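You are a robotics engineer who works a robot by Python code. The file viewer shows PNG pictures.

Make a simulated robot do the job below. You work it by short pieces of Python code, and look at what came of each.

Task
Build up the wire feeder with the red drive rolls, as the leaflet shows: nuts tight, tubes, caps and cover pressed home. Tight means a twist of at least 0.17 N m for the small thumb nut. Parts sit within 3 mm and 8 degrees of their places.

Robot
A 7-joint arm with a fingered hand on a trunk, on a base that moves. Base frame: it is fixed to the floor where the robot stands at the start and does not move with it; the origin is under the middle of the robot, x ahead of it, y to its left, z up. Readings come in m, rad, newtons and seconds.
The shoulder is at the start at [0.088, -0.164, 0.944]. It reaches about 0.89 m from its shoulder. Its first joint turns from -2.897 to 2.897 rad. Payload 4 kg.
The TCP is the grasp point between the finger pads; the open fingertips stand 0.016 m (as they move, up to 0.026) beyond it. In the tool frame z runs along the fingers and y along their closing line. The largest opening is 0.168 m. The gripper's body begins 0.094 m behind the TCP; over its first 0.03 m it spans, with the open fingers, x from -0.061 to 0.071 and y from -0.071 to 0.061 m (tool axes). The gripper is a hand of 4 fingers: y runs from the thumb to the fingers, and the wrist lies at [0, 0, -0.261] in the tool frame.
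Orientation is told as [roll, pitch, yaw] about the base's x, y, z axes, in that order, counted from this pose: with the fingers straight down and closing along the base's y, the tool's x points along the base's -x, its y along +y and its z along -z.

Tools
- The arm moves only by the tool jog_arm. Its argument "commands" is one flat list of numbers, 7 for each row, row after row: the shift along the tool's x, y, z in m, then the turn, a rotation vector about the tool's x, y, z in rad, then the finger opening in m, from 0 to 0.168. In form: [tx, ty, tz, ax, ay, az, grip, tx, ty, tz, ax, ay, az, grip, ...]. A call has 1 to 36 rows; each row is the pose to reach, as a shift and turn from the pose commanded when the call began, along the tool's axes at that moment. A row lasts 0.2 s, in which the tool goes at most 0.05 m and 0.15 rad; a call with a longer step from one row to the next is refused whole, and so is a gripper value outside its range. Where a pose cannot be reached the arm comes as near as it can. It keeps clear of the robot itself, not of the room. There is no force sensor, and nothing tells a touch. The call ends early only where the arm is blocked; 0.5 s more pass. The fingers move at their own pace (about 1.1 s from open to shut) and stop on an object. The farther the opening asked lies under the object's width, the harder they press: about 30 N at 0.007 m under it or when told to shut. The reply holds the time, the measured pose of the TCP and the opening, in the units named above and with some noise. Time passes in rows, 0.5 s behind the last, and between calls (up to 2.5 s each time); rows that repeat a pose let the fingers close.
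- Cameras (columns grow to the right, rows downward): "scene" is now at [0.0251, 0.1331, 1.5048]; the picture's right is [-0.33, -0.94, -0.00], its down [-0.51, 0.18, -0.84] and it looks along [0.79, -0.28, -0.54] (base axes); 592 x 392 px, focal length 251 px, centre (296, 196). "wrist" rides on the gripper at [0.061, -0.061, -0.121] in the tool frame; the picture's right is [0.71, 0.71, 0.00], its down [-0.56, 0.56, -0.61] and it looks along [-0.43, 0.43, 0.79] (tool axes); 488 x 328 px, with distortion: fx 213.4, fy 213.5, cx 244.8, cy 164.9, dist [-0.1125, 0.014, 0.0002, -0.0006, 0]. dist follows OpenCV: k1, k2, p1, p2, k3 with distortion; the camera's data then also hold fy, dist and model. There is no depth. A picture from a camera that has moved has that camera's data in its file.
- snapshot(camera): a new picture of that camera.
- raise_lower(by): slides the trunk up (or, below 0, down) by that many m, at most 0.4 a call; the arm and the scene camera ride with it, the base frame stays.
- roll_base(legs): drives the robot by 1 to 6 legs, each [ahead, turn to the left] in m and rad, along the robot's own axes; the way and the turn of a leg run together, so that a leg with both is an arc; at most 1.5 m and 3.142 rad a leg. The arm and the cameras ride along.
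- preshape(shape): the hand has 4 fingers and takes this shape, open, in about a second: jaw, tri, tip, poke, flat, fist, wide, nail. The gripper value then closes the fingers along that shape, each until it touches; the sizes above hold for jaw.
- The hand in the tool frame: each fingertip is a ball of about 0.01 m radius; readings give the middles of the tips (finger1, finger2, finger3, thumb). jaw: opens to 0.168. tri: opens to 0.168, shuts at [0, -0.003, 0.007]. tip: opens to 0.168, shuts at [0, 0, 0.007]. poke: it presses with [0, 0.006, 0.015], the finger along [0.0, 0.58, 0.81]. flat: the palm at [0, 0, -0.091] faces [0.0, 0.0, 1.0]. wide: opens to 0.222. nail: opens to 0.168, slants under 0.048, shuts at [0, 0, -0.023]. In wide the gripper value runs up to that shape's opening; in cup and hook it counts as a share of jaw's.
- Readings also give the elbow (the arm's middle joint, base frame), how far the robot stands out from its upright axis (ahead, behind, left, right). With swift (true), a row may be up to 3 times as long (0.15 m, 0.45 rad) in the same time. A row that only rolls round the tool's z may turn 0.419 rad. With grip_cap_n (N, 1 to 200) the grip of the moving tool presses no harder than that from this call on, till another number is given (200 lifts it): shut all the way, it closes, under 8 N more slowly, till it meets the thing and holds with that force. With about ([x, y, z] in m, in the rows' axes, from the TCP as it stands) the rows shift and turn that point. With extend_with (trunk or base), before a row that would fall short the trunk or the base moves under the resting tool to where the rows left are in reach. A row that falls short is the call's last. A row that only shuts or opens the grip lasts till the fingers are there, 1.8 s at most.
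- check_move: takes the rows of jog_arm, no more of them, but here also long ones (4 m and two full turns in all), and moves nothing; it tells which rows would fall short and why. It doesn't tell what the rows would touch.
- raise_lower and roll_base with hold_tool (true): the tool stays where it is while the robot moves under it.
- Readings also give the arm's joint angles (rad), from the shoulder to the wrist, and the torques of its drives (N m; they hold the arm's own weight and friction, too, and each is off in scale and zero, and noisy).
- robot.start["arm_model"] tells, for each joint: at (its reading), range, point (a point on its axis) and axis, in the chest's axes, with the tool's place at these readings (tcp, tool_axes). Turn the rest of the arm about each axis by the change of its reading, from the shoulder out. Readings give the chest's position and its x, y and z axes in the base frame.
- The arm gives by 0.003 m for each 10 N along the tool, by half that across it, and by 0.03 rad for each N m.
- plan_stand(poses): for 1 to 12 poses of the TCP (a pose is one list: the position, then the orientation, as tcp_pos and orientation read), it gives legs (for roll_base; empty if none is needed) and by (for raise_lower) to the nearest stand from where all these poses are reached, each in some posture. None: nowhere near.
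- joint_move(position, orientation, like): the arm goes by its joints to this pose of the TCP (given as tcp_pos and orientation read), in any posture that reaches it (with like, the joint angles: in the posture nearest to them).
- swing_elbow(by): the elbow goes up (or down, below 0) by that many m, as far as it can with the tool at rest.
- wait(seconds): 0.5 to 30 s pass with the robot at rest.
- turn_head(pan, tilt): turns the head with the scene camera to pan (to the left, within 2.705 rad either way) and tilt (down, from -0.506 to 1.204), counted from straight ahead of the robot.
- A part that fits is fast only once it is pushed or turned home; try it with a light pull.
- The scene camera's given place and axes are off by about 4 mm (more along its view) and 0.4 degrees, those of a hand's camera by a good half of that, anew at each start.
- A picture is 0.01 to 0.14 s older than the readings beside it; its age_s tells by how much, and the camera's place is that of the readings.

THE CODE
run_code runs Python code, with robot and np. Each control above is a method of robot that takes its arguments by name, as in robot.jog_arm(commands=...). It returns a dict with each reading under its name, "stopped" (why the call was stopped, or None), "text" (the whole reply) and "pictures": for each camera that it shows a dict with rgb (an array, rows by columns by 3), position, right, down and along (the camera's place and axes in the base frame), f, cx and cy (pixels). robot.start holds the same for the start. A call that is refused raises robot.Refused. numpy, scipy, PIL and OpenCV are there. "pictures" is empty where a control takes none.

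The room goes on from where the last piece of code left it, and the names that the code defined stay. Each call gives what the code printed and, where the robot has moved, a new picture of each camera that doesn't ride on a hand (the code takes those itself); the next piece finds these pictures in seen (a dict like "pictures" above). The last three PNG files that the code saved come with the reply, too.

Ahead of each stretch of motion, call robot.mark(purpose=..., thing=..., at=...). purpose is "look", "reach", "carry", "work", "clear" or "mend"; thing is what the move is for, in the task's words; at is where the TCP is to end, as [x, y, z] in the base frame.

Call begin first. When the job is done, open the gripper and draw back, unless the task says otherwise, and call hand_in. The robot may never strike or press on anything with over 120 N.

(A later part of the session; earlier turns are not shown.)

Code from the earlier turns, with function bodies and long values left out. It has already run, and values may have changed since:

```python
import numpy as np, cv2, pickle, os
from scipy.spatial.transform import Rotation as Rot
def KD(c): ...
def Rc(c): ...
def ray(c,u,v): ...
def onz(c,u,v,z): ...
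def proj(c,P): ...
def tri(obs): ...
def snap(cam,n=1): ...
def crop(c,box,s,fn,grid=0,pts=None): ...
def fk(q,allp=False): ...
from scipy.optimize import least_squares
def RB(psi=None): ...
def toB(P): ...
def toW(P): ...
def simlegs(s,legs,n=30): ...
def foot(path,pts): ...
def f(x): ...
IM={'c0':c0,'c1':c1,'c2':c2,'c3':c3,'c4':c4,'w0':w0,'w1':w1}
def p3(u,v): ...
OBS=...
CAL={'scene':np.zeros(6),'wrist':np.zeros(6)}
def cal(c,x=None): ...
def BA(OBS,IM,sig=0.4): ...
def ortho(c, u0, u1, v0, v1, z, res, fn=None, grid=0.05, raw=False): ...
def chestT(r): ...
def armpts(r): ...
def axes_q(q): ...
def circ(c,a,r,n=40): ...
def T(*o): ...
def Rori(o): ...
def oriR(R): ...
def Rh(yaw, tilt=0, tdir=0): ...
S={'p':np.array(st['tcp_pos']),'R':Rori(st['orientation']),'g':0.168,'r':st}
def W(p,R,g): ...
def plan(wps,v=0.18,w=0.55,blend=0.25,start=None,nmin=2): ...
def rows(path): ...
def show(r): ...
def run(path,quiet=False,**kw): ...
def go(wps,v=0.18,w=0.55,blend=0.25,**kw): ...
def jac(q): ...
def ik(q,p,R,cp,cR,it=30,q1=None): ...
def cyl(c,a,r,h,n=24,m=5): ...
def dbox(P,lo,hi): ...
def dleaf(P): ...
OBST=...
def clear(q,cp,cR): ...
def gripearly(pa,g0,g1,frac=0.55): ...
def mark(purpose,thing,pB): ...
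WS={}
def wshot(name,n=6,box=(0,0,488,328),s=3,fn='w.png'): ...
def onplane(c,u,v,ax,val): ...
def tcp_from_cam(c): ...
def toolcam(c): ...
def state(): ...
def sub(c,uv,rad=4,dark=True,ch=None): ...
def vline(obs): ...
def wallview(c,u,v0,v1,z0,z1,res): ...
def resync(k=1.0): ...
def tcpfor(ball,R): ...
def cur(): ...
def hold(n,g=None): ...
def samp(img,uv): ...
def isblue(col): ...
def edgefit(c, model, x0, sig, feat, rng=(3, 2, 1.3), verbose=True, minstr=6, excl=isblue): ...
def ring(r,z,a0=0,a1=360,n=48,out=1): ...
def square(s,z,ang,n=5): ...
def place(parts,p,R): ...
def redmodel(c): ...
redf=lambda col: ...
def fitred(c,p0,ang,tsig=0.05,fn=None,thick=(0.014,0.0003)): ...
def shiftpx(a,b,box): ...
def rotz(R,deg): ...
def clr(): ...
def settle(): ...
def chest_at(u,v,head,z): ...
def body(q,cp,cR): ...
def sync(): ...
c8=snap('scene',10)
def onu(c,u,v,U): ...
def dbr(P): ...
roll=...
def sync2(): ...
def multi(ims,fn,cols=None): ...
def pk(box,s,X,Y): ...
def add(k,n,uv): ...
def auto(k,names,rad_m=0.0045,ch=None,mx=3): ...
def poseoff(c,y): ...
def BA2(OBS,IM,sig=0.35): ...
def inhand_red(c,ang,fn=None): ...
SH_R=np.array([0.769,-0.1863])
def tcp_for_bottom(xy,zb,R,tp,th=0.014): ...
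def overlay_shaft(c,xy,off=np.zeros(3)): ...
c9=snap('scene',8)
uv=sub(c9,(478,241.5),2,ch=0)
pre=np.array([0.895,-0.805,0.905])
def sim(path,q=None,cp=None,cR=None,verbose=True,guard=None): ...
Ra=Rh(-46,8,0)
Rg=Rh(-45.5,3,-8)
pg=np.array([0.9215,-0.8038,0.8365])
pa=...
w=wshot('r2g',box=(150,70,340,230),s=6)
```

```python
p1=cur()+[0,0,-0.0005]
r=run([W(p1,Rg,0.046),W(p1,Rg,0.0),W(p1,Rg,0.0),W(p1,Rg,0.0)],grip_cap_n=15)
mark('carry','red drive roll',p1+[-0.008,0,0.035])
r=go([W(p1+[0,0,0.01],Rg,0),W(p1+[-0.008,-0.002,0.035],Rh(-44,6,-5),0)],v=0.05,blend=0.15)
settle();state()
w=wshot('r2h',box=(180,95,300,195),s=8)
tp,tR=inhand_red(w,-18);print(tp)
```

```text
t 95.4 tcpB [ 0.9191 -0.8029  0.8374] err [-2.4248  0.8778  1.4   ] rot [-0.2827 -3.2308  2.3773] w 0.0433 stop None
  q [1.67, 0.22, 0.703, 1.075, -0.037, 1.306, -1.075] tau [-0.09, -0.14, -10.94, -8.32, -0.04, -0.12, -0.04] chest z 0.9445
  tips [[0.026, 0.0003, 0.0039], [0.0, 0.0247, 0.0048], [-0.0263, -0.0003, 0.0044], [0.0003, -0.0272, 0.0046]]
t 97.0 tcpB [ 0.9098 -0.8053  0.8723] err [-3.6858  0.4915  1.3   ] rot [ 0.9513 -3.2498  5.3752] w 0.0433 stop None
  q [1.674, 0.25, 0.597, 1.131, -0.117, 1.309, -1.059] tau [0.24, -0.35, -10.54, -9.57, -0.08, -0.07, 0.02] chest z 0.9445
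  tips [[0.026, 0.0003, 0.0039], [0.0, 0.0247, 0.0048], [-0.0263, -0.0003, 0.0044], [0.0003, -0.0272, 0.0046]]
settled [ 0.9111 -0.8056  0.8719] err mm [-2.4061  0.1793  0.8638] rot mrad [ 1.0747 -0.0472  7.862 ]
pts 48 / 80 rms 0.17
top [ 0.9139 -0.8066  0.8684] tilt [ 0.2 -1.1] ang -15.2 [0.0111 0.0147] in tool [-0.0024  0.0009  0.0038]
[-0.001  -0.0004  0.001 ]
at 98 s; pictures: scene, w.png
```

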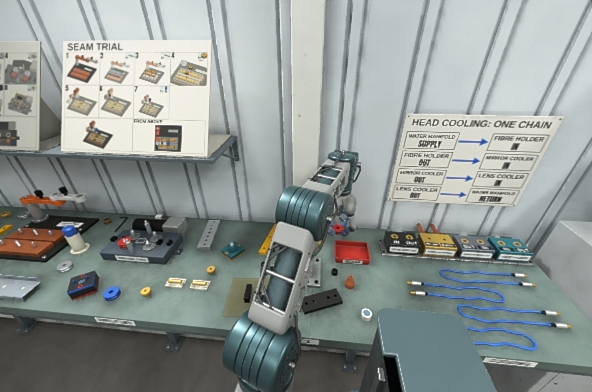

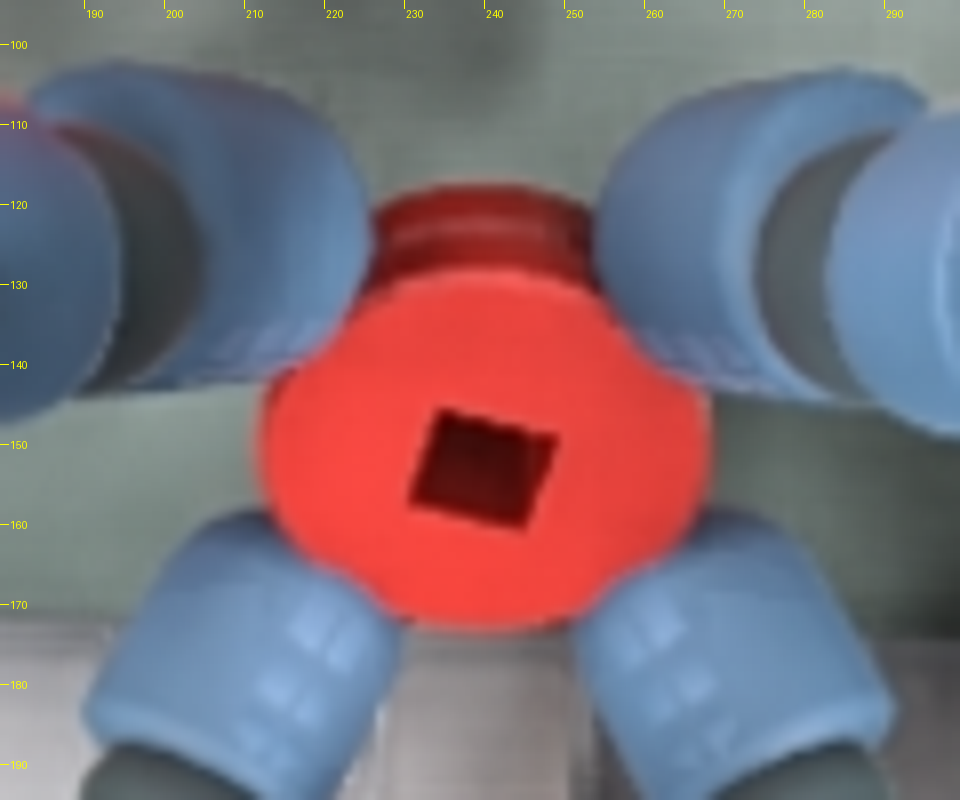

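```python
sync2()
Rp=Rh(-28.4,5,5)
print('roll orientation at Rp (deg)',np.rad2deg(Rot.from_matrix(RB().T@Rp@tR).as_rotvec()))
pa=plan([W([0.835,-0.805,0.925],Rh(-40,7,0),0),W([0.748,-0.66,0.945],Rh(-28.4,8,5),0)],v=0.16,blend=0.3)
sim(pa,guard=0.004)
mark('carry','red drive roll',[0.769,-0.186,0.878])
r=run(pa)
roll([[0.47,0.012]]);settle();clr();state()
w=wshot('fh',fn=None)
crop(w,(130,30,370,210),7,'w.png',10,proj(cal(w),overlay_shaft(w,SH_R)))
tp,tR=inhand_red(w,0);print(tp)
```

```text
roll orientation at Rp (deg) [-0.2844 -0.0726 -0.0691]
n 12 q [ 1.46  0.35 -0.2   1.91 -0.17  1.29 -1.16] e 0.0 {'wall': (0.0189, 'knuckle', 0), 'column': (0.0093, 'knuckle', 1)}
t 100.2 tcpB [ 0.7482 -0.6581  0.9425] err [ 0.1964  1.9437 -2.5   ] rot [-2.9708  3.2832 -2.8098] w 0.0433 stop None
  q [1.478, 0.291, -0.201, 1.922, -0.133, 1.285, -1.154] tau [0.0, -0.29, -4.24, -9.81, -0.04, -0.15, -0.05] chest z 0.9447
  tips [[0.026, 0.0003, 0.0039], [0.0, 0.0247, 0.0048], [-0.0263, -0.0003, 0.0044], [0.0003, -0.0272, 0.0046]]
t 103.7 tcpB [ 0.7524 -0.1777  0.9436] err [ 0.4567  0.5507 -2.5481] rot [-4.3389  2.9499 -4.2881] w 0.0415 stop None
  q [1.48, 0.291, -0.199, 1.92, -0.134, 1.286, -1.152] tau [-0.14, 0.0, -4.45, -9.3, -0.08, -0.24, -0.02] chest z 0.9458
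  tips [[0.026, 0.0003, 0.0039], [0.0, 0.0247, 0.0048], [-0.0263, -0.0003, 0.0044], [0.0003, -0.0272, 0.0046]]
chestB [ 0.2841 -0.2078  0.9458] 89.74
{'shelf': (0.0305, 'neck'), 'leaf': (0.0278, 'neck'), 'bench': (0.0317, 'j2')}
settled [ 0.7536 -0.1772  0.9422] err mm [ 1.6374  0.9783 -3.9415] rot mrad [-1.9091  2.0106 -3.2763]
pts 49 / 80 rms 0.32
top [ 0.7566 -0.1776  0.9388] tilt [ 0.1 -3.3] ang -0.5 [0.0112 0.015 ] in tool [-0.0024  0.0008  0.0038]
[-0.001  -0.0005  0.001 ]
at 104 s; pictures: scene, w.png
```

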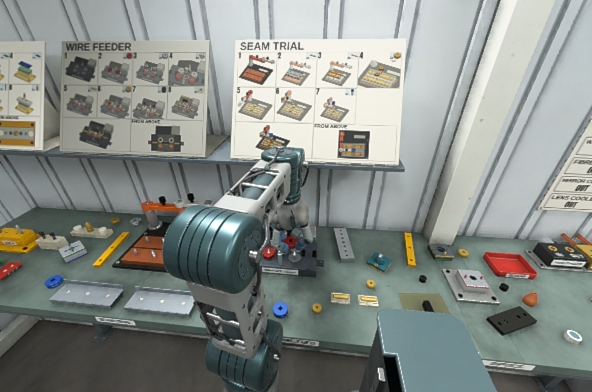

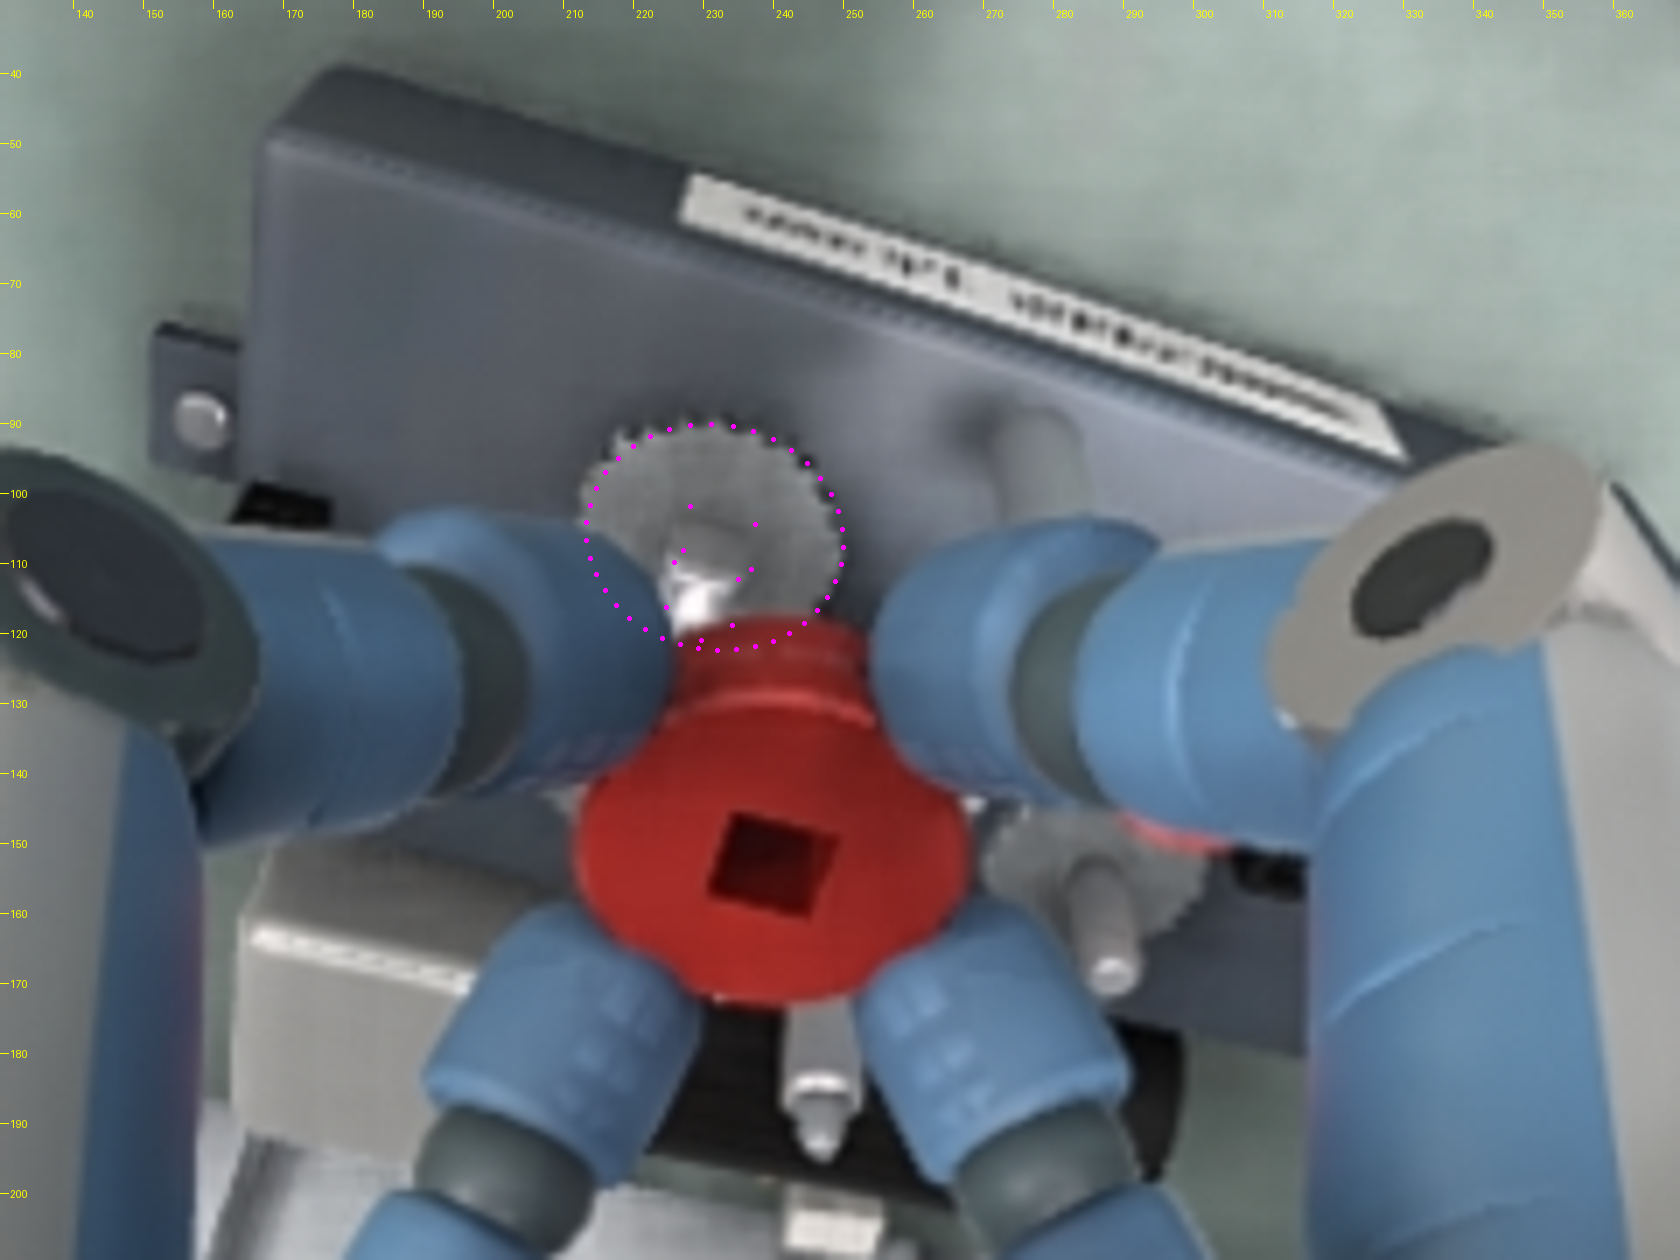

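```python
F2={'fg':((130,30),7,{'labLo':(836,187),'labHi':(843,241),'pinL':(903,880),'pinR':(413,995),'postR':(712,1175),'shR':(713,1125),'studR':(292,817),'studL':(829,667),'skFR':(498,730),'skFL':(672,678),'skRL':(722,792),'skRR':(557,835)}),
'fh':((130,30),7,{'labLoR':(692,173),'labHiR':(677,221),'labLo':(1378,400),'labHi':(1409,461),'screwR':(201,420),'pinL':(1111,968),'postR':(822,1152),'shR':(822,1100)}),
'fd':((150,50),8,{'labLo':(703,77),'labHi':(704,135),'screwL':(1417,348),'pinR':(253,1168),'skFR':(327,808)}),
'fe':((170,70),10,{'labHi':(670,38),'skFR':(150,955),'studL':(698,842)}),
'fb':((270,15),11,{'skFR':(172,1062),'skFL':(470,984)}),
'fa':((265,20),11,{'skFR':(140,1080),'skFL':(430,1003)})}
for n,(b,s,d) in F2.items():
    IM[n]=WS[n]
    for k,xy in d.items():add(k,n,pk(b,s,*xy))
add('labLoR','fa',p3(683,218));add('labHiR','fa',p3(676,246))
for k,d in {'pinR':{'c0':(281.2,212.4),'c3':(299.2,241.8),'c4':p3(370,1013)},'postR':{'c0':(269.3,207),'c3':(288.2,227.6),'c4':(97.5,333.3)},'screwR':{'c3':(324,262.8),'c4':(168,334.2)}}.items():
    for n,uv in d.items():add(k,n,uv)
x,OFF,PP,SD=BA2(OBS,IM);CAL['scene']=x[:6];CAL['wrist']=x[6:]
for n in IM:
    if 'r' in IM[n]:
        p,R=tcp_from_cam(IM[n]);p2,_=tcp_from_cam(poseoff(IM[n],OFF[n]));print(n,'fit-cam',toB(p2-p)*1000,'reading-cam',toB(np.array(IM[n]['r']['tcp_pos'])-p)*1000,'cmd-cam',toB(IM[n]['cmd'][0]-p)*1000)
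for k in PP:
    if k[:2] in('la','sq','ci','co','st','po','sh','pi','sk','sc','nu'):print(k,toB(PP[k]),(SD[k]*1000).round(1))
```

```text
rms 0.6427184865325125 
 [-0.0027  0.0037  0.008   0.0005 -0.0003 -0.0037 -0.003   0.0026 -0.0024  0.0024  0.0003  0.001 ] 
 [0.0011 0.0011 0.0009 0.0011 0.0014 0.0011 0.0022 0.0019 0.0016 0.0009 0.0013 0.0012]
r2a fit-cam [0.3257 0.6692 0.2431] reading-cam [-0.7672  0.7034  2.2786] cmd-cam [ 0.6217 -0.5545  0.1786]
fa fit-cam [ 0.486  -1.2182 -0.2255] reading-cam [ 0.3033 -1.9963  1.4706] cmd-cam [ 0.1937 -1.8344  1.2706]
fb fit-cam [-0.2203 -0.5807 -0.7029] reading-cam [ 0.3186 -1.5146  0.6075] cmd-cam [-4.8067  7.829   1.1075]
fc fit-cam [ 0.169  -0.727  -1.1621] reading-cam [ 0.8804 -0.8436  0.7534] cmd-cam [-1.8005 -1.5461  0.2334]
r1a fit-cam [ 0.3498 -0.1537  0.0726] reading-cam [-0.575  -0.8402  0.3284] cmd-cam [0.9019 1.2911 2.2284]
r1b fit-cam [-0.335   0.2642 -0.1404] reading-cam [-1.8461 -0.1307  0.9111] cmd-cam [0.9959 1.631  0.9111]
r1c fit-cam [0.0134 0.534  0.0019] reading-cam [-0.6411 -0.4517  2.3925] cmd-cam [ 0.6477 -0.5101  1.0925]
fg fit-cam [-0.8104  0.0789  0.4467] reading-cam [0.0103 0.4235 2.6118] cmd-cam [-0.8326  0.5073  1.0755]
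fh fit-cam [-0.5967  0.5523 -0.0681] reading-cam [-1.1808 -0.4276  1.3935] cmd-cam [-1.6374 -0.9783  3.9415]
fd fit-cam [0.1389 1.1965 0.2923] reading-cam [0.8669 1.3931 1.2659] cmd-cam [1.5342 1.6585 0.8296]
fe fit-cam [ 0.0596 -0.5044 -0.2163] reading-cam [0.1249 0.4753 1.8707] cmd-cam [-0.4035  0.2795  1.7343]
nutA [ 0.6208 -0.2632  0.837 ] [0.8 0.8 1.6]
nutB [ 0.7154 -0.4151  0.8373] [0.9 0.9 1.7]
nutC [ 0.8747 -0.7358  0.8378] [1.  1.  1.8]
scr [0.7154 0.1519 0.8332] [1.7 1.1 2.3]
shelf [ 0.79   -0.4576  1.1649] [3.6 1.2 2.6]
labLo [ 0.7293 -0.0911  0.8292] [0.9 0.8 2.1]
labHi [ 0.7296 -0.0911  0.8486] [0.9 0.8 2. ]
sqB1 [ 0.7634 -0.1116  0.8629] [1.3 0.9 2.4]
sqB2 [ 0.7636 -0.1019  0.8623] [1.2 0.9 2.3]
sqT1 [ 0.7644 -0.1111  0.8741] [1.2 0.8 2.2]
sqT2 [ 0.7638 -0.1017  0.8744] [1.2 0.9 2.3]
ci1 [ 0.7813 -0.0865  0.8549] [1.5 1.  2.5]
ci2 [ 0.7808 -0.0747  0.8561] [1.4 1.1 2.5]
ci3 [ 0.7836 -0.0728  0.8654] [ 7.3  6.1 11.1]
co1 [ 0.7799 -0.0529  0.8577] [1.5 1.3 2.6]
co2 [ 0.7803 -0.0404  0.8571] [1.5 1.4 2.6]
co3 [ 0.7807 -0.0401  0.8686] [ 6.5  7.5 10.4]
studL [ 0.7694 -0.1062  0.8839] [1.1 0.8 1.9]
postF [ 0.7407 -0.1464  0.9107] [1.4 0.9 2.4]
shF [ 0.746  -0.1454  0.8924] [5.  1.6 8.5]
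pinL [ 0.81   -0.1066  0.8843] [1.2 0.8 1.9]
screwL [ 0.7914 -0.0238  0.826 ] [1.8 1.2 3. ]
pinR [ 0.809  -0.1869  0.8849] [1.1 0.8 1.7]
postR [ 0.8377 -0.1466  0.9093] [1.4 0.8 1.8]
shR [ 0.8382 -0.1466  0.8992] [1.5 0.8 1.9]
skFR [ 0.778  -0.1604  0.8638] [1.1 0.8 1.9]
skFL [ 0.778  -0.1321  0.8641] [1.3 0.8 2.1]
labLoR [ 0.7315 -0.2014  0.821 ] [1.7 0.9 4.8]
labHiR [ 0.7286 -0.2016  0.8505] [1.5 0.9 3.7]
screwR [ 0.7886 -0.2684  0.8293] [1.8 0.9 2.9]
at 104 s; pictures: none, as the robot has not moved
```

```python
LM={k:toB(PP[k]) for k in ['labLo','labHi','studL','postF','pinL','pinR','postR','shR','skFR','skFL','screwL','screwR','ci1','ci2','co1','co2']}
VC=-0.1464;UC=0.7893
def mir(p): return np.array([p[0],2*VC-p[1],p[2]])
LM['labLoR']=mir(LM['labLo']);LM['labHiR']=mir(LM['labHi']);LM['studR']=mir(LM['studL'])
for k in('ci1','ci2','co1','co2'):LM[k+'R']=mir(LM[k])
LM['skRL']=np.array([2*UC-0.778,-0.1322,0.864]);LM['skRR']=mir(LM['skRL']);LM['shF']=np.array([0.7407,VC,0.899])
SH_L=np.array([0.7688,-0.1064]);SH_R=np.array([0.7688,-0.1864]);PIN_L=np.array([0.8097,-0.1064]);PIN_R=np.array([0.8097,-0.1864])
def localize(c,picks):
    ks=list(picks);P=toW(np.array([LM[k] for k in ks]));uv=np.array([picks[k] for k in ks]);cc=cal(c)
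    o=least_squares(lambda y:np.r_[((proj(poseoff(cc,y),P)-uv)/0.35).ravel(),y[:3]/0.002,y[3:]/0.001],np.zeros(6),loss='soft_l1',x_scale=0.001)
    print('offset',o.x*1000,'res px',(o.fun[:-6]*0.35).round(1));return poseoff(c,o.x)
def adopt(c):
    p,R=tcp_from_cam(c);print('adopt shift',toB(p-S['p'])*1000,toB(Rot.from_matrix(R@S['R'].T).as_rotvec())*1000);S['p']=p;S['R']=R
def lmshow(c,box,s,fn='w.png',extra=None):
    Q=toW(np.array(list(LM.values())))
    if extra is not None:Q=np.vstack([Q,extra])
    return crop(c,box,s,fn,10,proj(cal(c),Q))
def overlay_shaft(c,xy,off=np.zeros(3)):
    P=[circ(toW(np.r_[xy,0.862]+off),[0,0,1],0.019,40)]
    for z in(0.862,0.874):P.append(toW(np.array([[xy[0]+a,xy[1]+b,z] for a in(-.0048,.0048) for b in(-.0048,.0048)])+off))
    return np.vstack(P)
wf=poseoff(WS['fh'],OFF['fh']);adopt(wf)
tp,tR=inhand_red(wf,0);print(tp)
Rp=Rh(-28.0,5,5)
print('roll orientation at Rp (deg)',np.rad2deg(Rot.from_matrix(RB().T@Rp@tR).as_rotvec()))
ph=tcp_for_bottom(SH_R,0.889,Rp,tp)
pa=plan([W(ph+[-0.004,0,0.02],Rh(-28,6,5),0),W(ph,Rp,0)],v=0.07,w=0.3,blend=0.2);sim(pa,guard=0.003)
r=run(pa+[pa[-1]]);clr();state()
w=wshot('fi',fn=None);lmshow(w,(140,40,350,200),8,extra=overlay_shaft(w,SH_R));
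```

```text
adopt shift [ 1.0407  1.5306 -4.0096] [-0.4805  2.642  -5.0504]
pts 48 / 80 rms 0.28
top [ 0.7558 -0.1768  0.9388] tilt [-0.  -3.3] ang -1.0 [0.0112 0.0152] in tool [-0.0021  0.0009  0.0037]
[-0.0007 -0.0004  0.001 ]
roll orientation at Rp (deg) [-0.3113 -0.421  -0.8217]
n 6 q [ 1.48  0.28 -0.08  1.93 -0.07  1.2  -1.21] e 0.0 {'shelf': (0.006, 'j6', 5), 'leaf': (0.006, 'j6', 5)}
t 106.1 tcpB [ 0.768  -0.185   0.9045] err [-0.253   0.7369  0.5518] rot [ 1.1675 -4.9783 -0.811 ] w 0.0427 stop None
  q [1.48, 0.283, -0.084, 1.934, -0.072, 1.201, -1.21] tau [-0.04, 0.03, -5.42, -9.21, 0.03, -0.12, -0.02] chest z 0.9458
  tips [[0.026, 0.0003, 0.0039], [0.0, 0.0247, 0.0048], [-0.0263, -0.0003, 0.0044], [0.0003, -0.0272, 0.0046]]
{'shelf': (0.0078, 'j6'), 'leaf': (0.0078, 'j6'), 'bench': (0.0316, 'j2')}
settled [ 0.7689 -0.1853  0.9051] err mm [0.6273 0.4419 1.1027] rot mrad [ 0.2087 -6.3898 -0.6342]
at 106 s; pictures: scene, w.png
```

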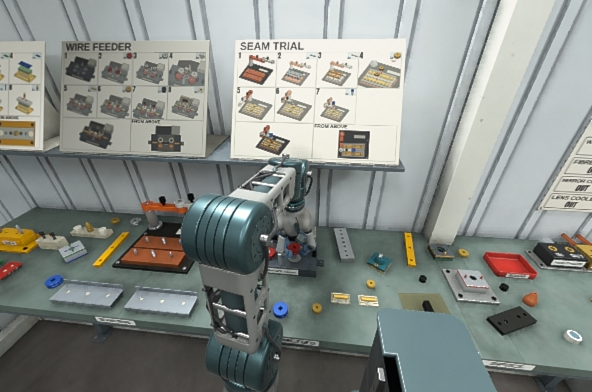

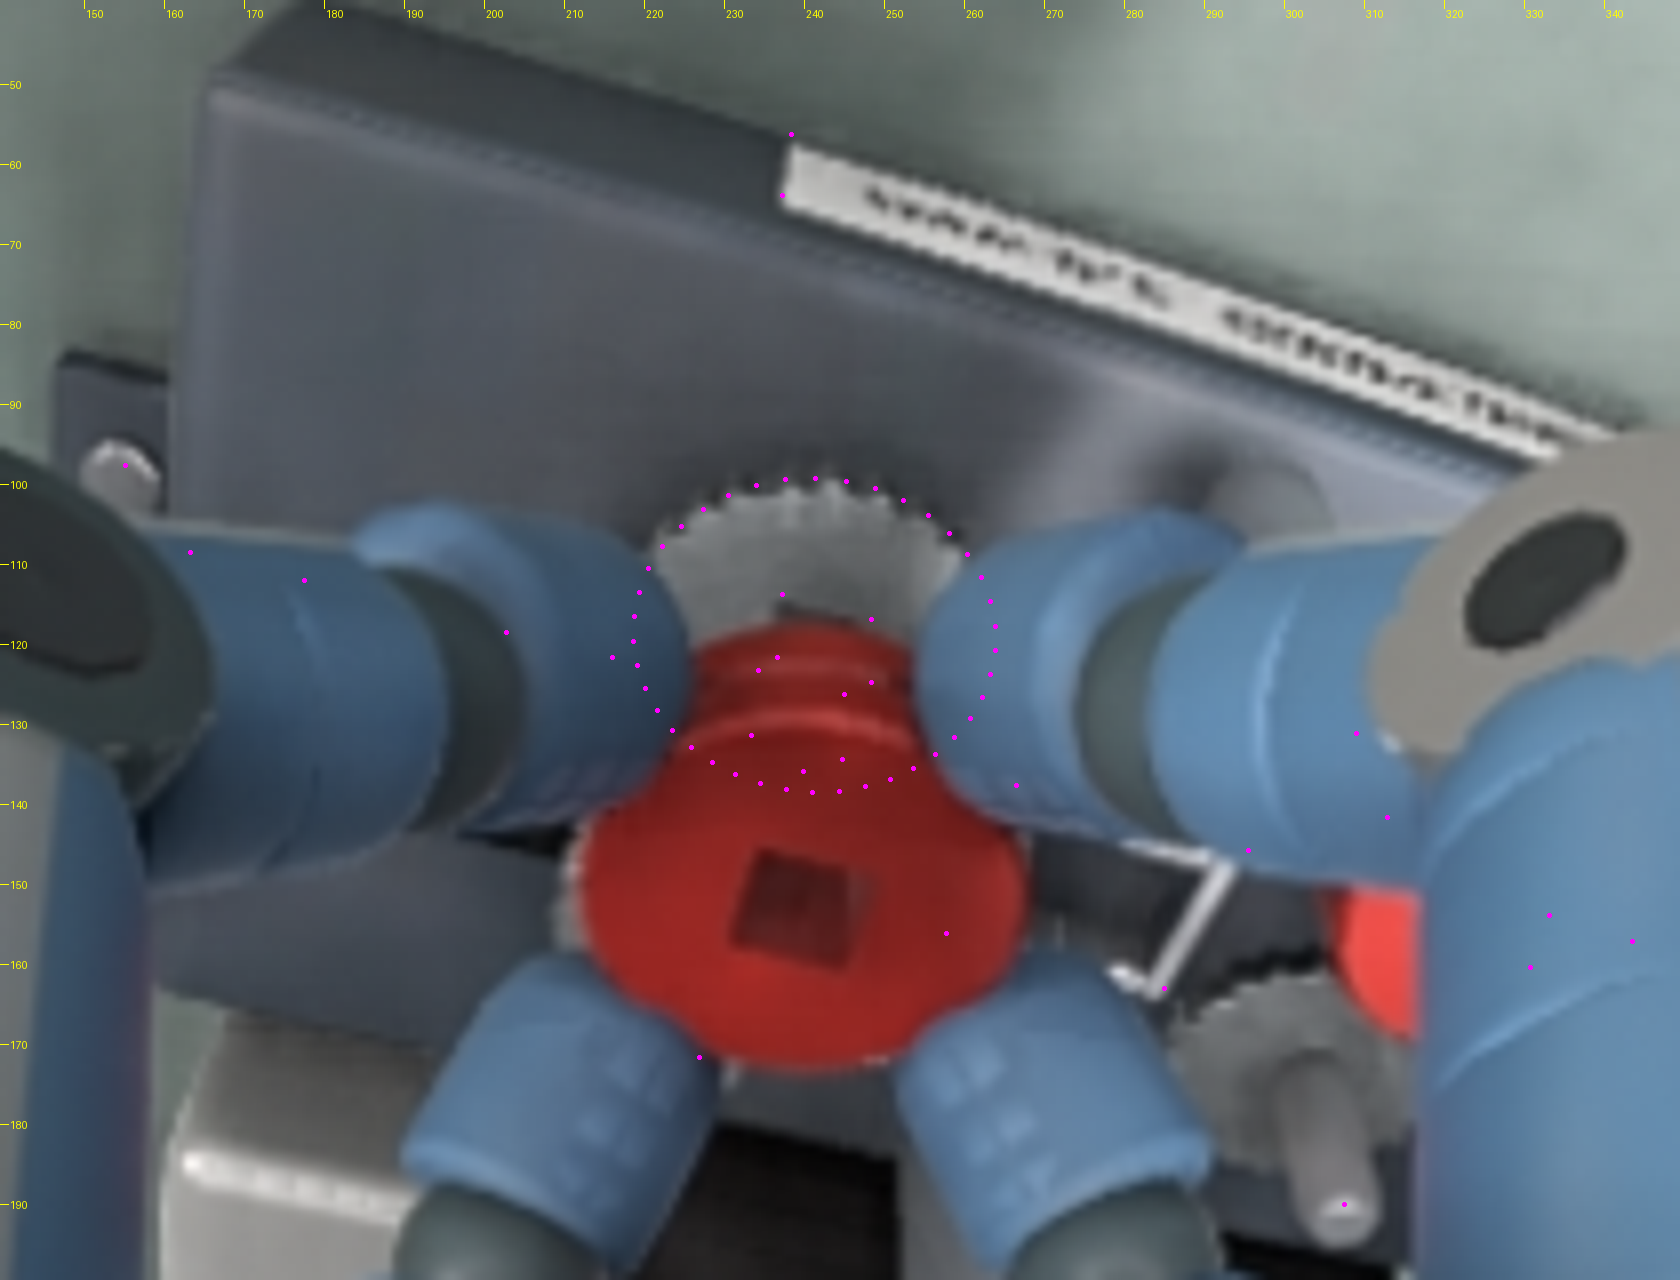

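```python
b=(140,40)
wf=localize(w,{'labLoR':pk(b,8,791,143),'labHiR':pk(b,8,778,205),'pinL':pk(b,8,1341,1217),'screwR':pk(b,8,119,475),'skRL':pk(b,8,1160,1001)})
adopt(wf);tp,tR=inhand_red(wf,0);print(tp,np.rad2deg(Rot.from_matrix(RB().T@S['R']@tR).as_rotvec()))
Rp=S['R'].copy();Rp=rotz(Rp,0.4)
p1=tcp_for_bottom(SH_R,0.887,Rp,tp);print('correction',(p1-cur())*1000)
p2=tcp_for_bottom(SH_R,0.8695,Rp,tp)
pa=plan([W(p1,Rp,0),W(p2,Rp,0)],v=0.025,blend=0.12);sim(pa,guard=0.003)
r=run(pa+[pa[-1]]);state()
w=wshot('fj',fn=None);lmshow(w,(170,70,330,200),10,extra=overlay_shaft(w,SH_R));
```

```text
offset [-0.2268  0.6595  1.2478 -0.5079  0.1541 -1.2902] res px [-0.4  0.1 -0.   0.1  0.1 -0.   0.1 -0.1  0.2 -0.2]
adopt shift [ 0.0126  0.686  -0.2545] [-0.0144 -5.7303  0.6142]
pts 47 / 80 rms 0.26
top [ 0.7711 -0.1851  0.9001] tilt [-0.5 -0.7] ang -0.2 [0.0113 0.0151] in tool [-0.0022  0.0011  0.0038]
[-0.0008 -0.0002  0.0011] [-0.539  -0.7405 -0.183 ]
correction [-0.2085 -0.7577 -1.6874]
n 6 q [ 1.48  0.28 -0.07  1.99 -0.06  1.13 -1.23] e 0.0 {'shelf': (0.0075, 'j6', 2), 'leaf': (0.0075, 'j6', 2)}
t 108.0 tcpB [ 0.7684 -0.185   0.8863] err [0.2529 0.8711 1.7937] rot [-0.0354  7.042   1.295 ] w 0.0428 stop None
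  q [1.478, 0.283, -0.061, 1.976, -0.059, 1.143, -1.23] tau [0.23, 0.24, -5.08, -7.59, 0.29, 0.68, -0.04] chest z 0.9458
  tips [[0.026, 0.0003, 0.0039], [0.0, 0.0247, 0.0048], [-0.0263, -0.0003, 0.0044], [0.0003, -0.0272, 0.0046]]
settled [ 0.768  -0.1857  0.8856] err mm [-0.112   0.1111  1.052 ] rot mrad [-1.1187  7.5597 -0.8921]
at 108 s; pictures: scene, w.png
```

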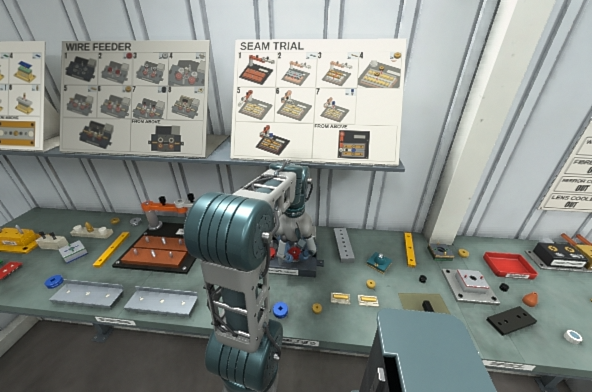

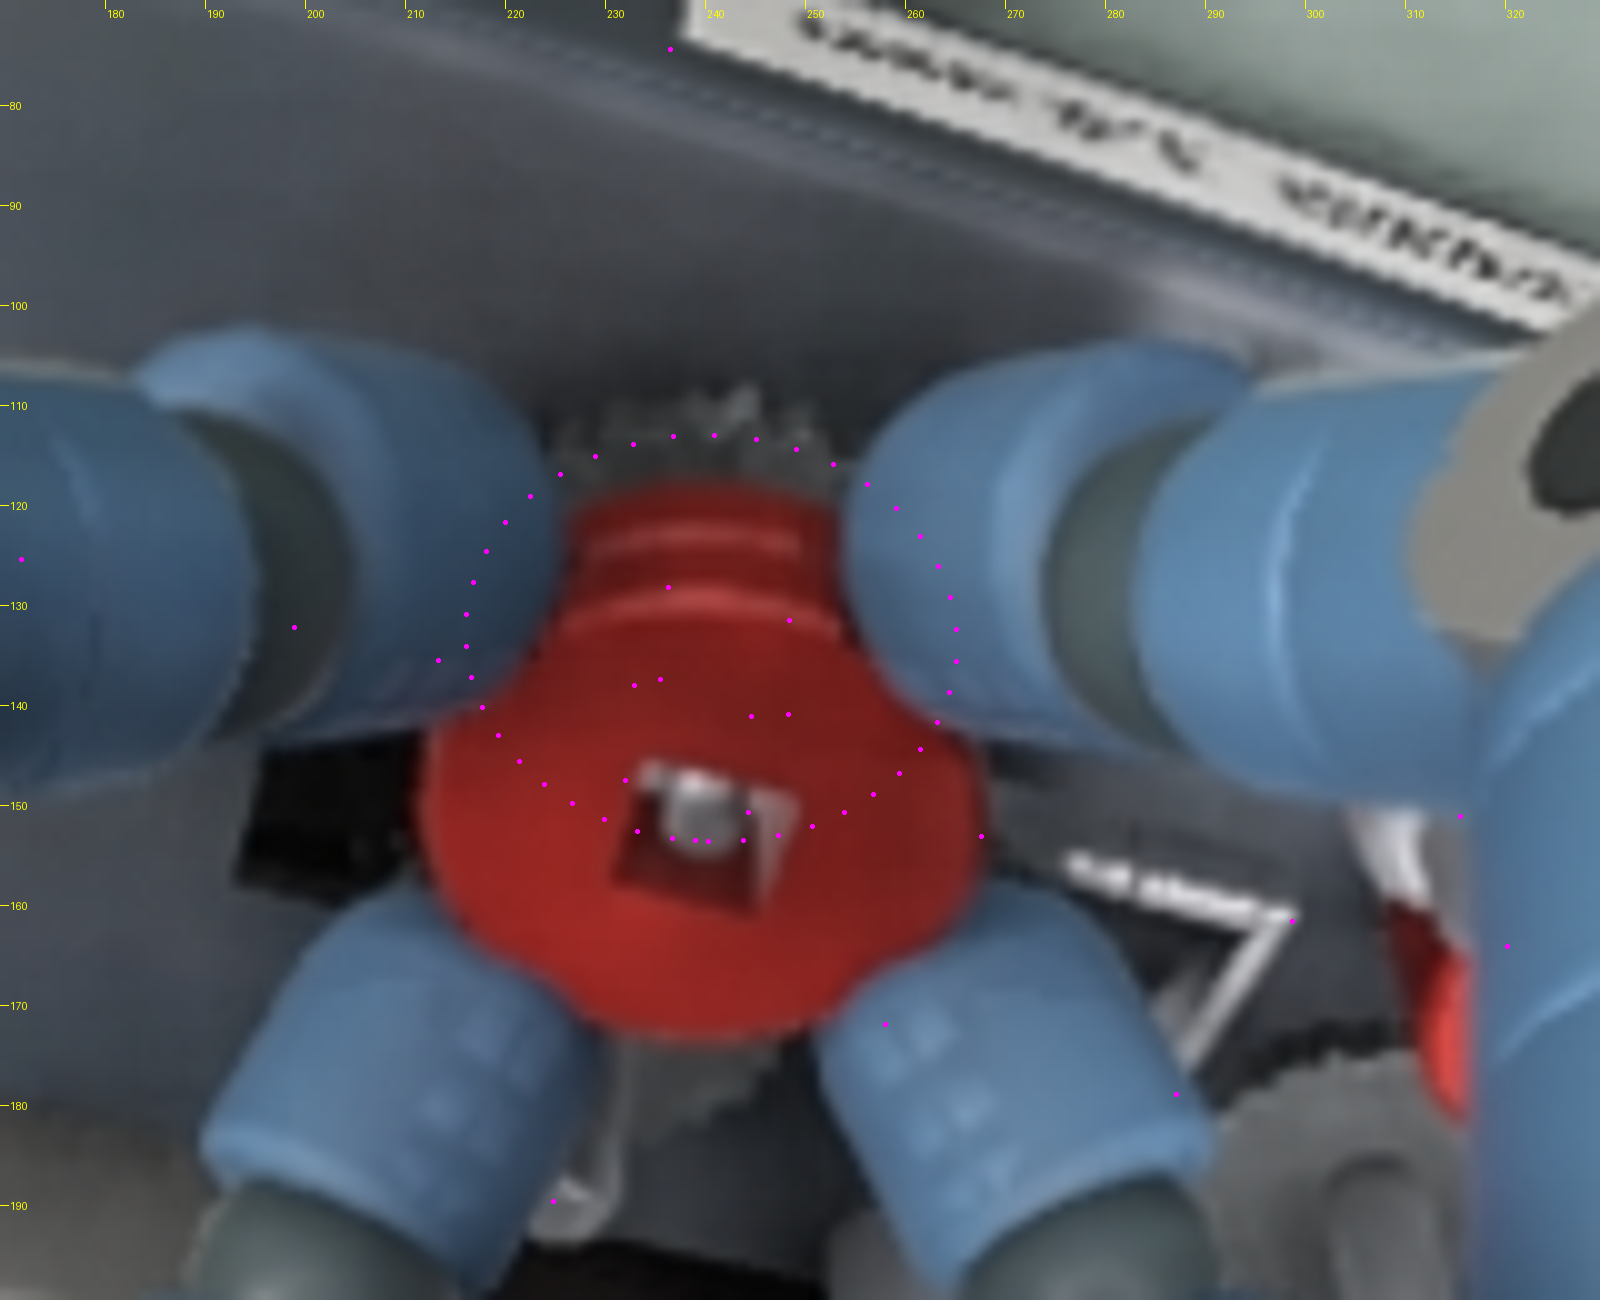

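```python
p1=cur()+[0.0005,0,-0.001];p2=p1+[0,0,-0.004]
r=run([W(p1,Rp,0),W(p1+[0,0,-0.002],Rp,0),W(p2,Rp,0),W(p2,Rp,0)]);state()
w=wshot('fk',fn=None);lmshow(w,(170,70,330,200),8,extra=overlay_shaft(w,SH_R));
```

```text
t 109.3 tcpB [ 0.7687 -0.1854  0.8816] err [0.101  0.4253 2.0937] rot [-0.0354  7.042   1.295 ] w 0.0428 stop None
  q [1.478, 0.284, -0.056, 1.99, -0.056, 1.126, -1.234] tau [0.4, 0.23, -5.14, -7.53, 0.26, 0.67, -0.06] chest z 0.9458
  tips [[0.026, 0.0003, 0.0039], [0.0, 0.0247, 0.0048], [-0.0263, -0.0003, 0.0044], [0.0003, -0.0272, 0.0046]]
settled [ 0.7695 -0.1867  0.8796] err mm [ 0.9016 -0.8676  0.1395] rot mrad [-0.7509  6.7133  0.9286]
at 109 s; pictures: scene, w.png
```

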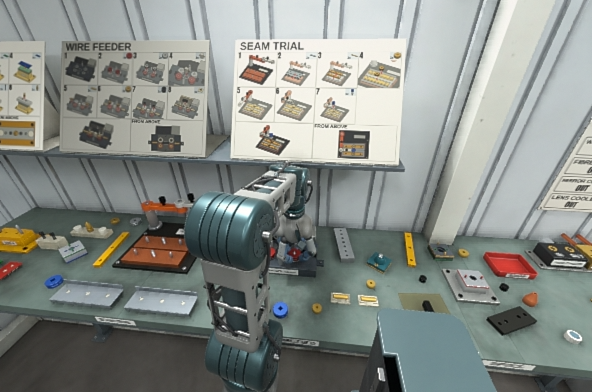

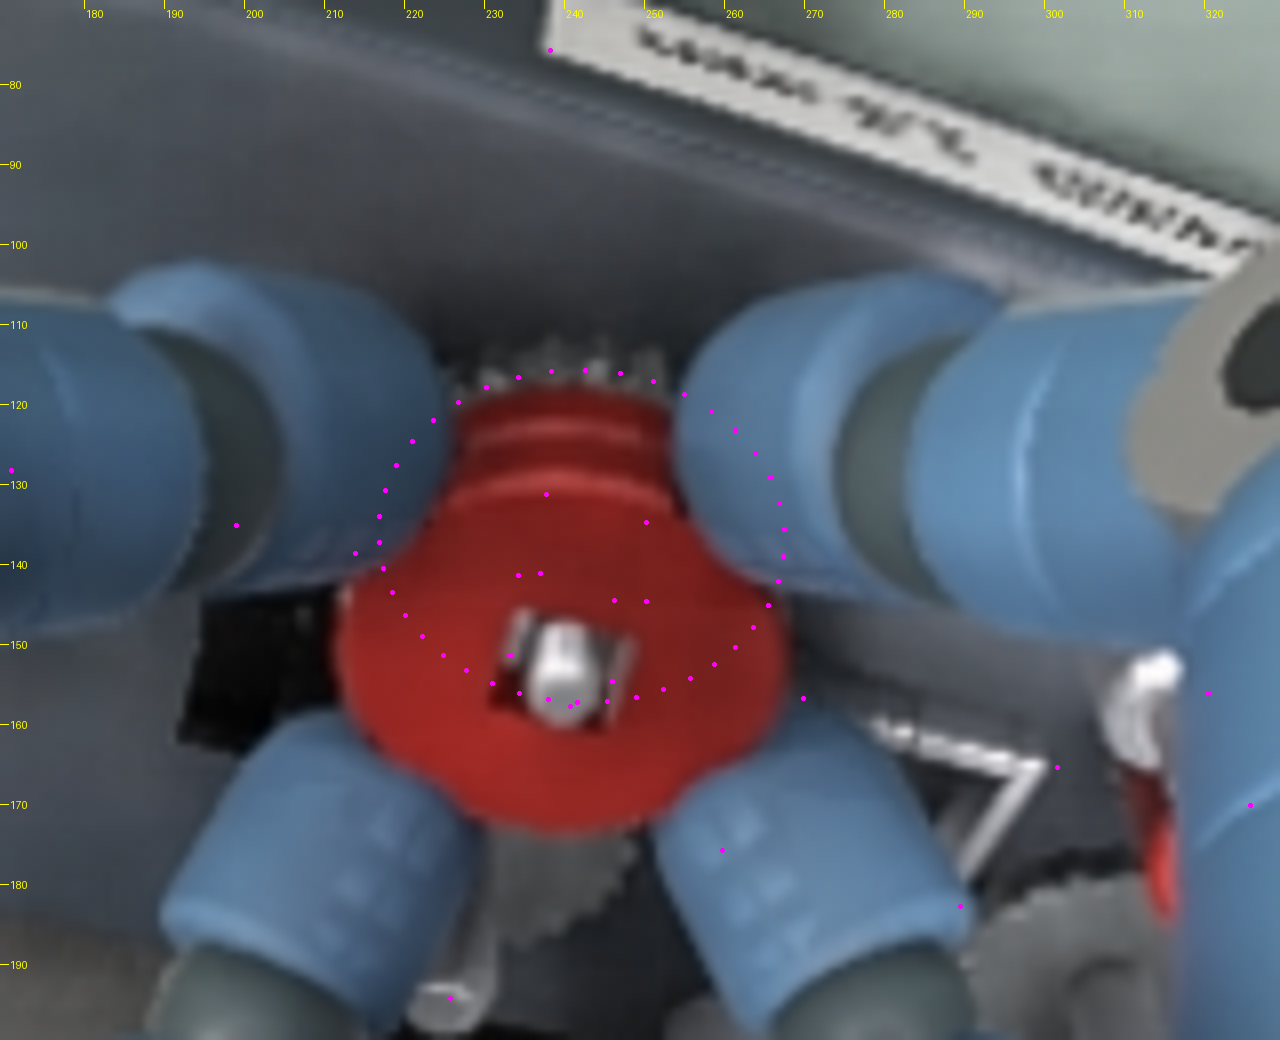

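```python
p1=cur()+[0.0003,0,-0.003]
r=run([W(p1,Rp,0),W(p1,Rp,0)],quiet=True)
mark('clear','red drive roll',p1+[-0.02,0.01,0.065])
r=run([W(p1,Rp,0.05)]+plan([W(p1+[-0.001,0,0.035],Rp,0.052),W(p1+[-0.02,0.015,0.068],Rh(-27,8,2),0.06)],v=0.09,start=W(p1,Rp,0.05)));clr()
w=wshot('fl',box=(130,30,370,210),s=7)
print(toB(PP['grey1']))
```

```text
t 112.7 tcpB [ 0.7471 -0.1708  0.9457] err [-1.771   0.071   1.1937] rot [-1.6504  9.8771 -0.8136] w 0.0588 stop None
  q [1.456, 0.293, -0.211, 1.923, -0.096, 1.302, -1.185] tau [-0.06, -0.06, -3.8, -9.25, -0.1, -0.11, -0.01] chest z 0.9458
  tips [[0.0384, -0.0004, 0.0072], [0.0004, 0.0395, 0.0067], [-0.039, -0.0009, 0.0074], [0.0003, -0.0385, 0.0071]]
{'shelf': (0.0336, 'neck'), 'leaf': (0.031, 'neck'), 'bench': (0.0322, 'j2')}
[0.6862 0.0523 0.8368]
at 113 s; pictures: scene, w.png
```

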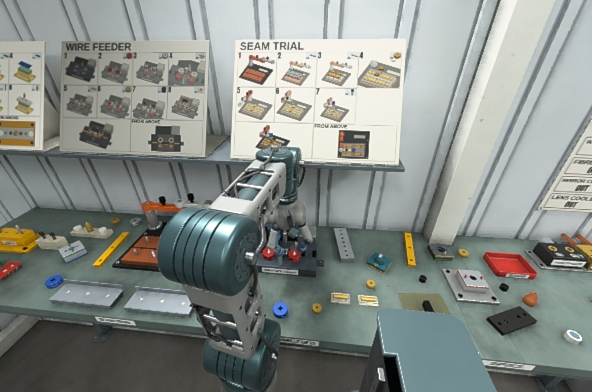

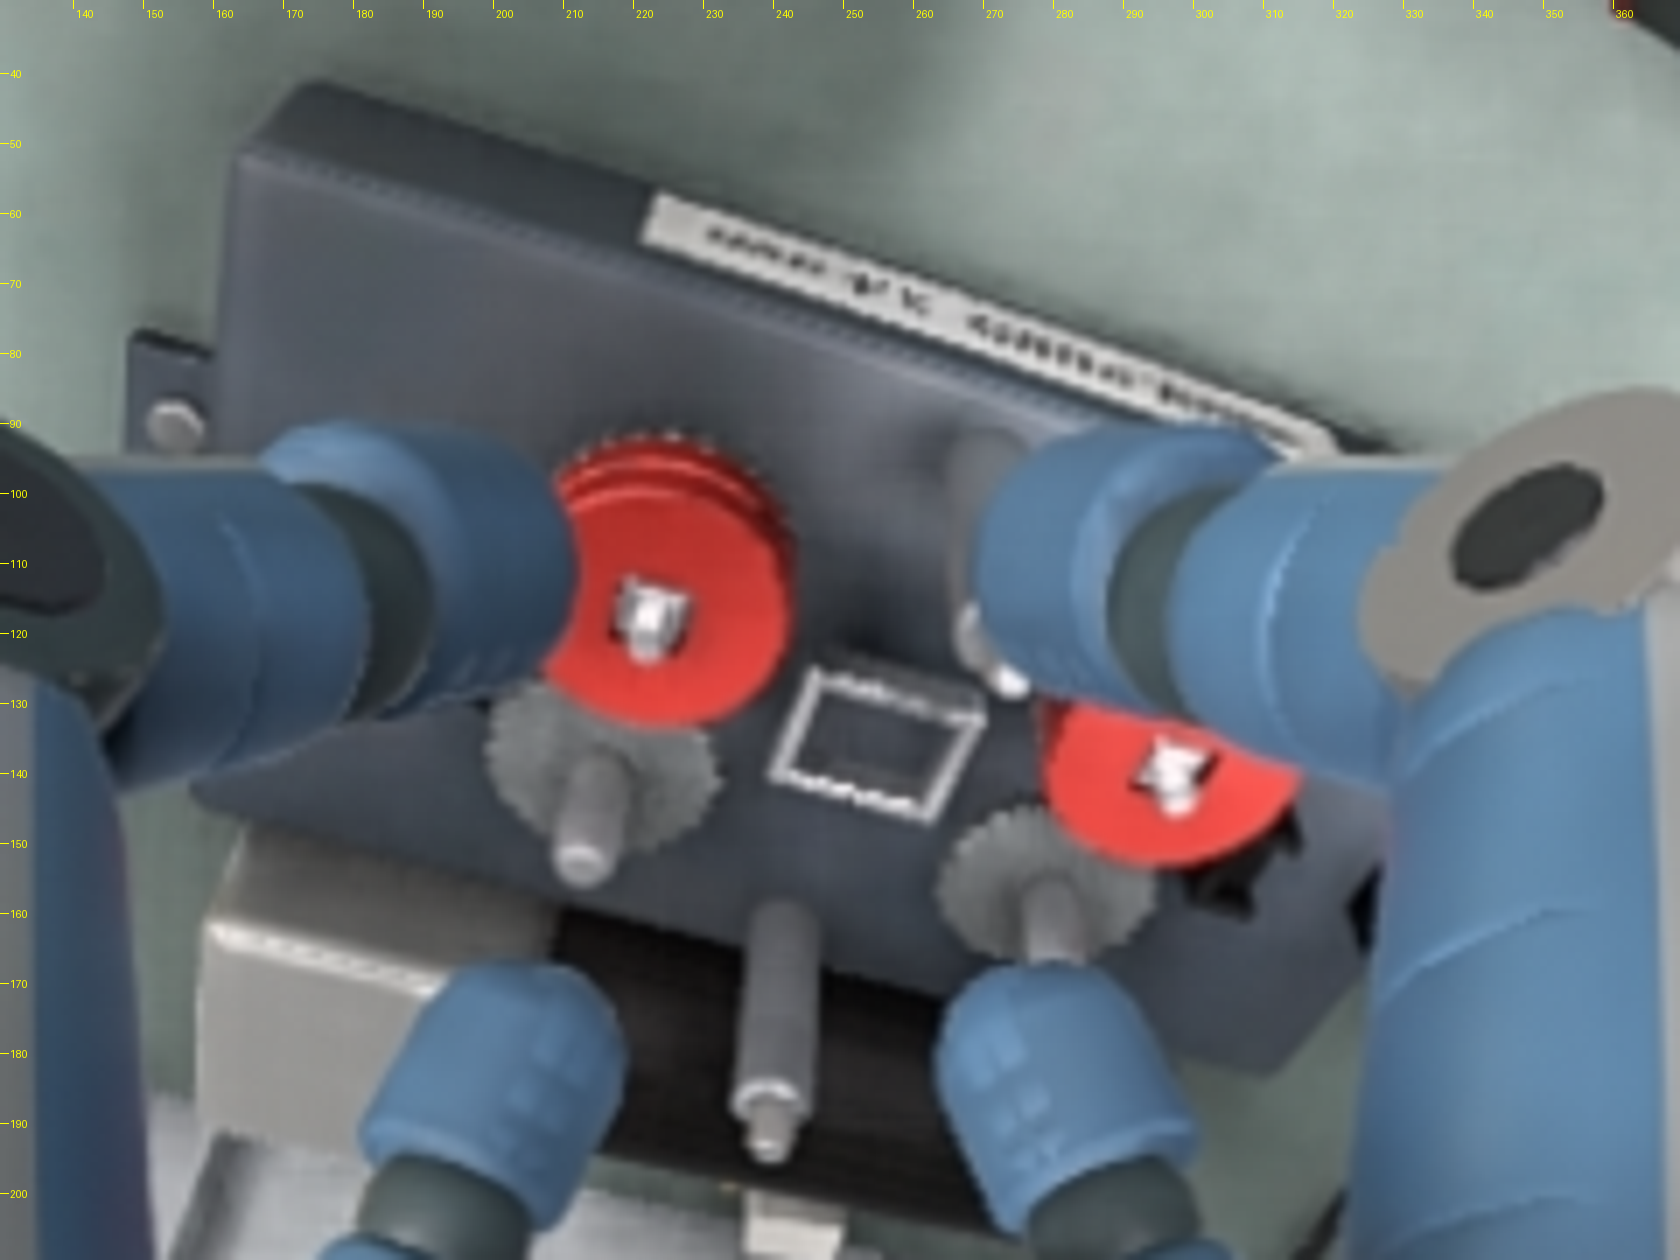

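```python
def blendsync(kp=0.6,kr=0.6):
    r=S['r'];p,R=tcp_from_cam(robot.snapshot(camera='wrist')['pictures']['wrist'])
    pm=(np.array(r['tcp_pos'])-[0,0,0.0012]+p)/2;Ra=Rori(r['orientation']);Rm=Rot.from_rotvec(0.5*Rot.from_matrix(R@Ra.T).as_rotvec()).as_matrix()@Ra
    S['p']=S['p']+kp*(pm-S['p']);S['R']=Rot.from_rotvec(kr*Rot.from_matrix(Rm@S['R'].T).as_rotvec()).as_matrix()@S['R']
blendsync()
OBST['torch']=lambda P:np.maximum(np.hypot(P[:,0]-0.771,P[:,1]-0.079)-0.019,P[:,2]-0.93)
Rg=Rh(-25,6,0);pre=np.array([0.682,0.052,0.868])
pa=plan([W([0.71,-0.07,0.94],Rg,0.058),W([0.68,0.04,0.90],Rg,0.056),W(pre,Rg,0.056)],v=0.17,blend=0.3);sim(pa,guard=0.003)
mark('reach','grey pressure roll',[0.686,0.052,0.839])
r=run(pa+[pa[-1]]);clr();state()
w=wshot('g1a')
ortho(w,0.64,0.81,0.0,0.12,0.836,0.00015,'a.png',0.01);
```

```text
n 11 q [ 0.95  0.17 -0.21  2.2   0.09  1.06 -0.77] e 0.0 {'torch': (0.0298, 'knuckle', 6)}
t 115.1 tcpB [0.683  0.0542 0.8701] err [1.0467 2.2424 2.1   ] rot [ 0.9788 -1.6946  5.0935] w 0.0559 stop None
  q [0.941, 0.18, -0.204, 2.183, 0.094, 1.065, -0.778] tau [0.37, 0.23, -3.62, -8.48, 0.03, -0.2, 0.0] chest z 0.9458
  tips [[0.0371, 0.0002, 0.0075], [-0.0009, 0.0372, 0.0067], [-0.0386, 0.0, 0.0073], [-0.0006, -0.0369, 0.0066]]
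{'torch': (0.0318, 'knuckle')}
settled [0.6837 0.0541 0.8686] err mm [1.7166 2.1206 0.5937] rot mrad [-0.7648 -3.753   2.6222]
at 115 s; pictures: scene, w.png, a.png
```

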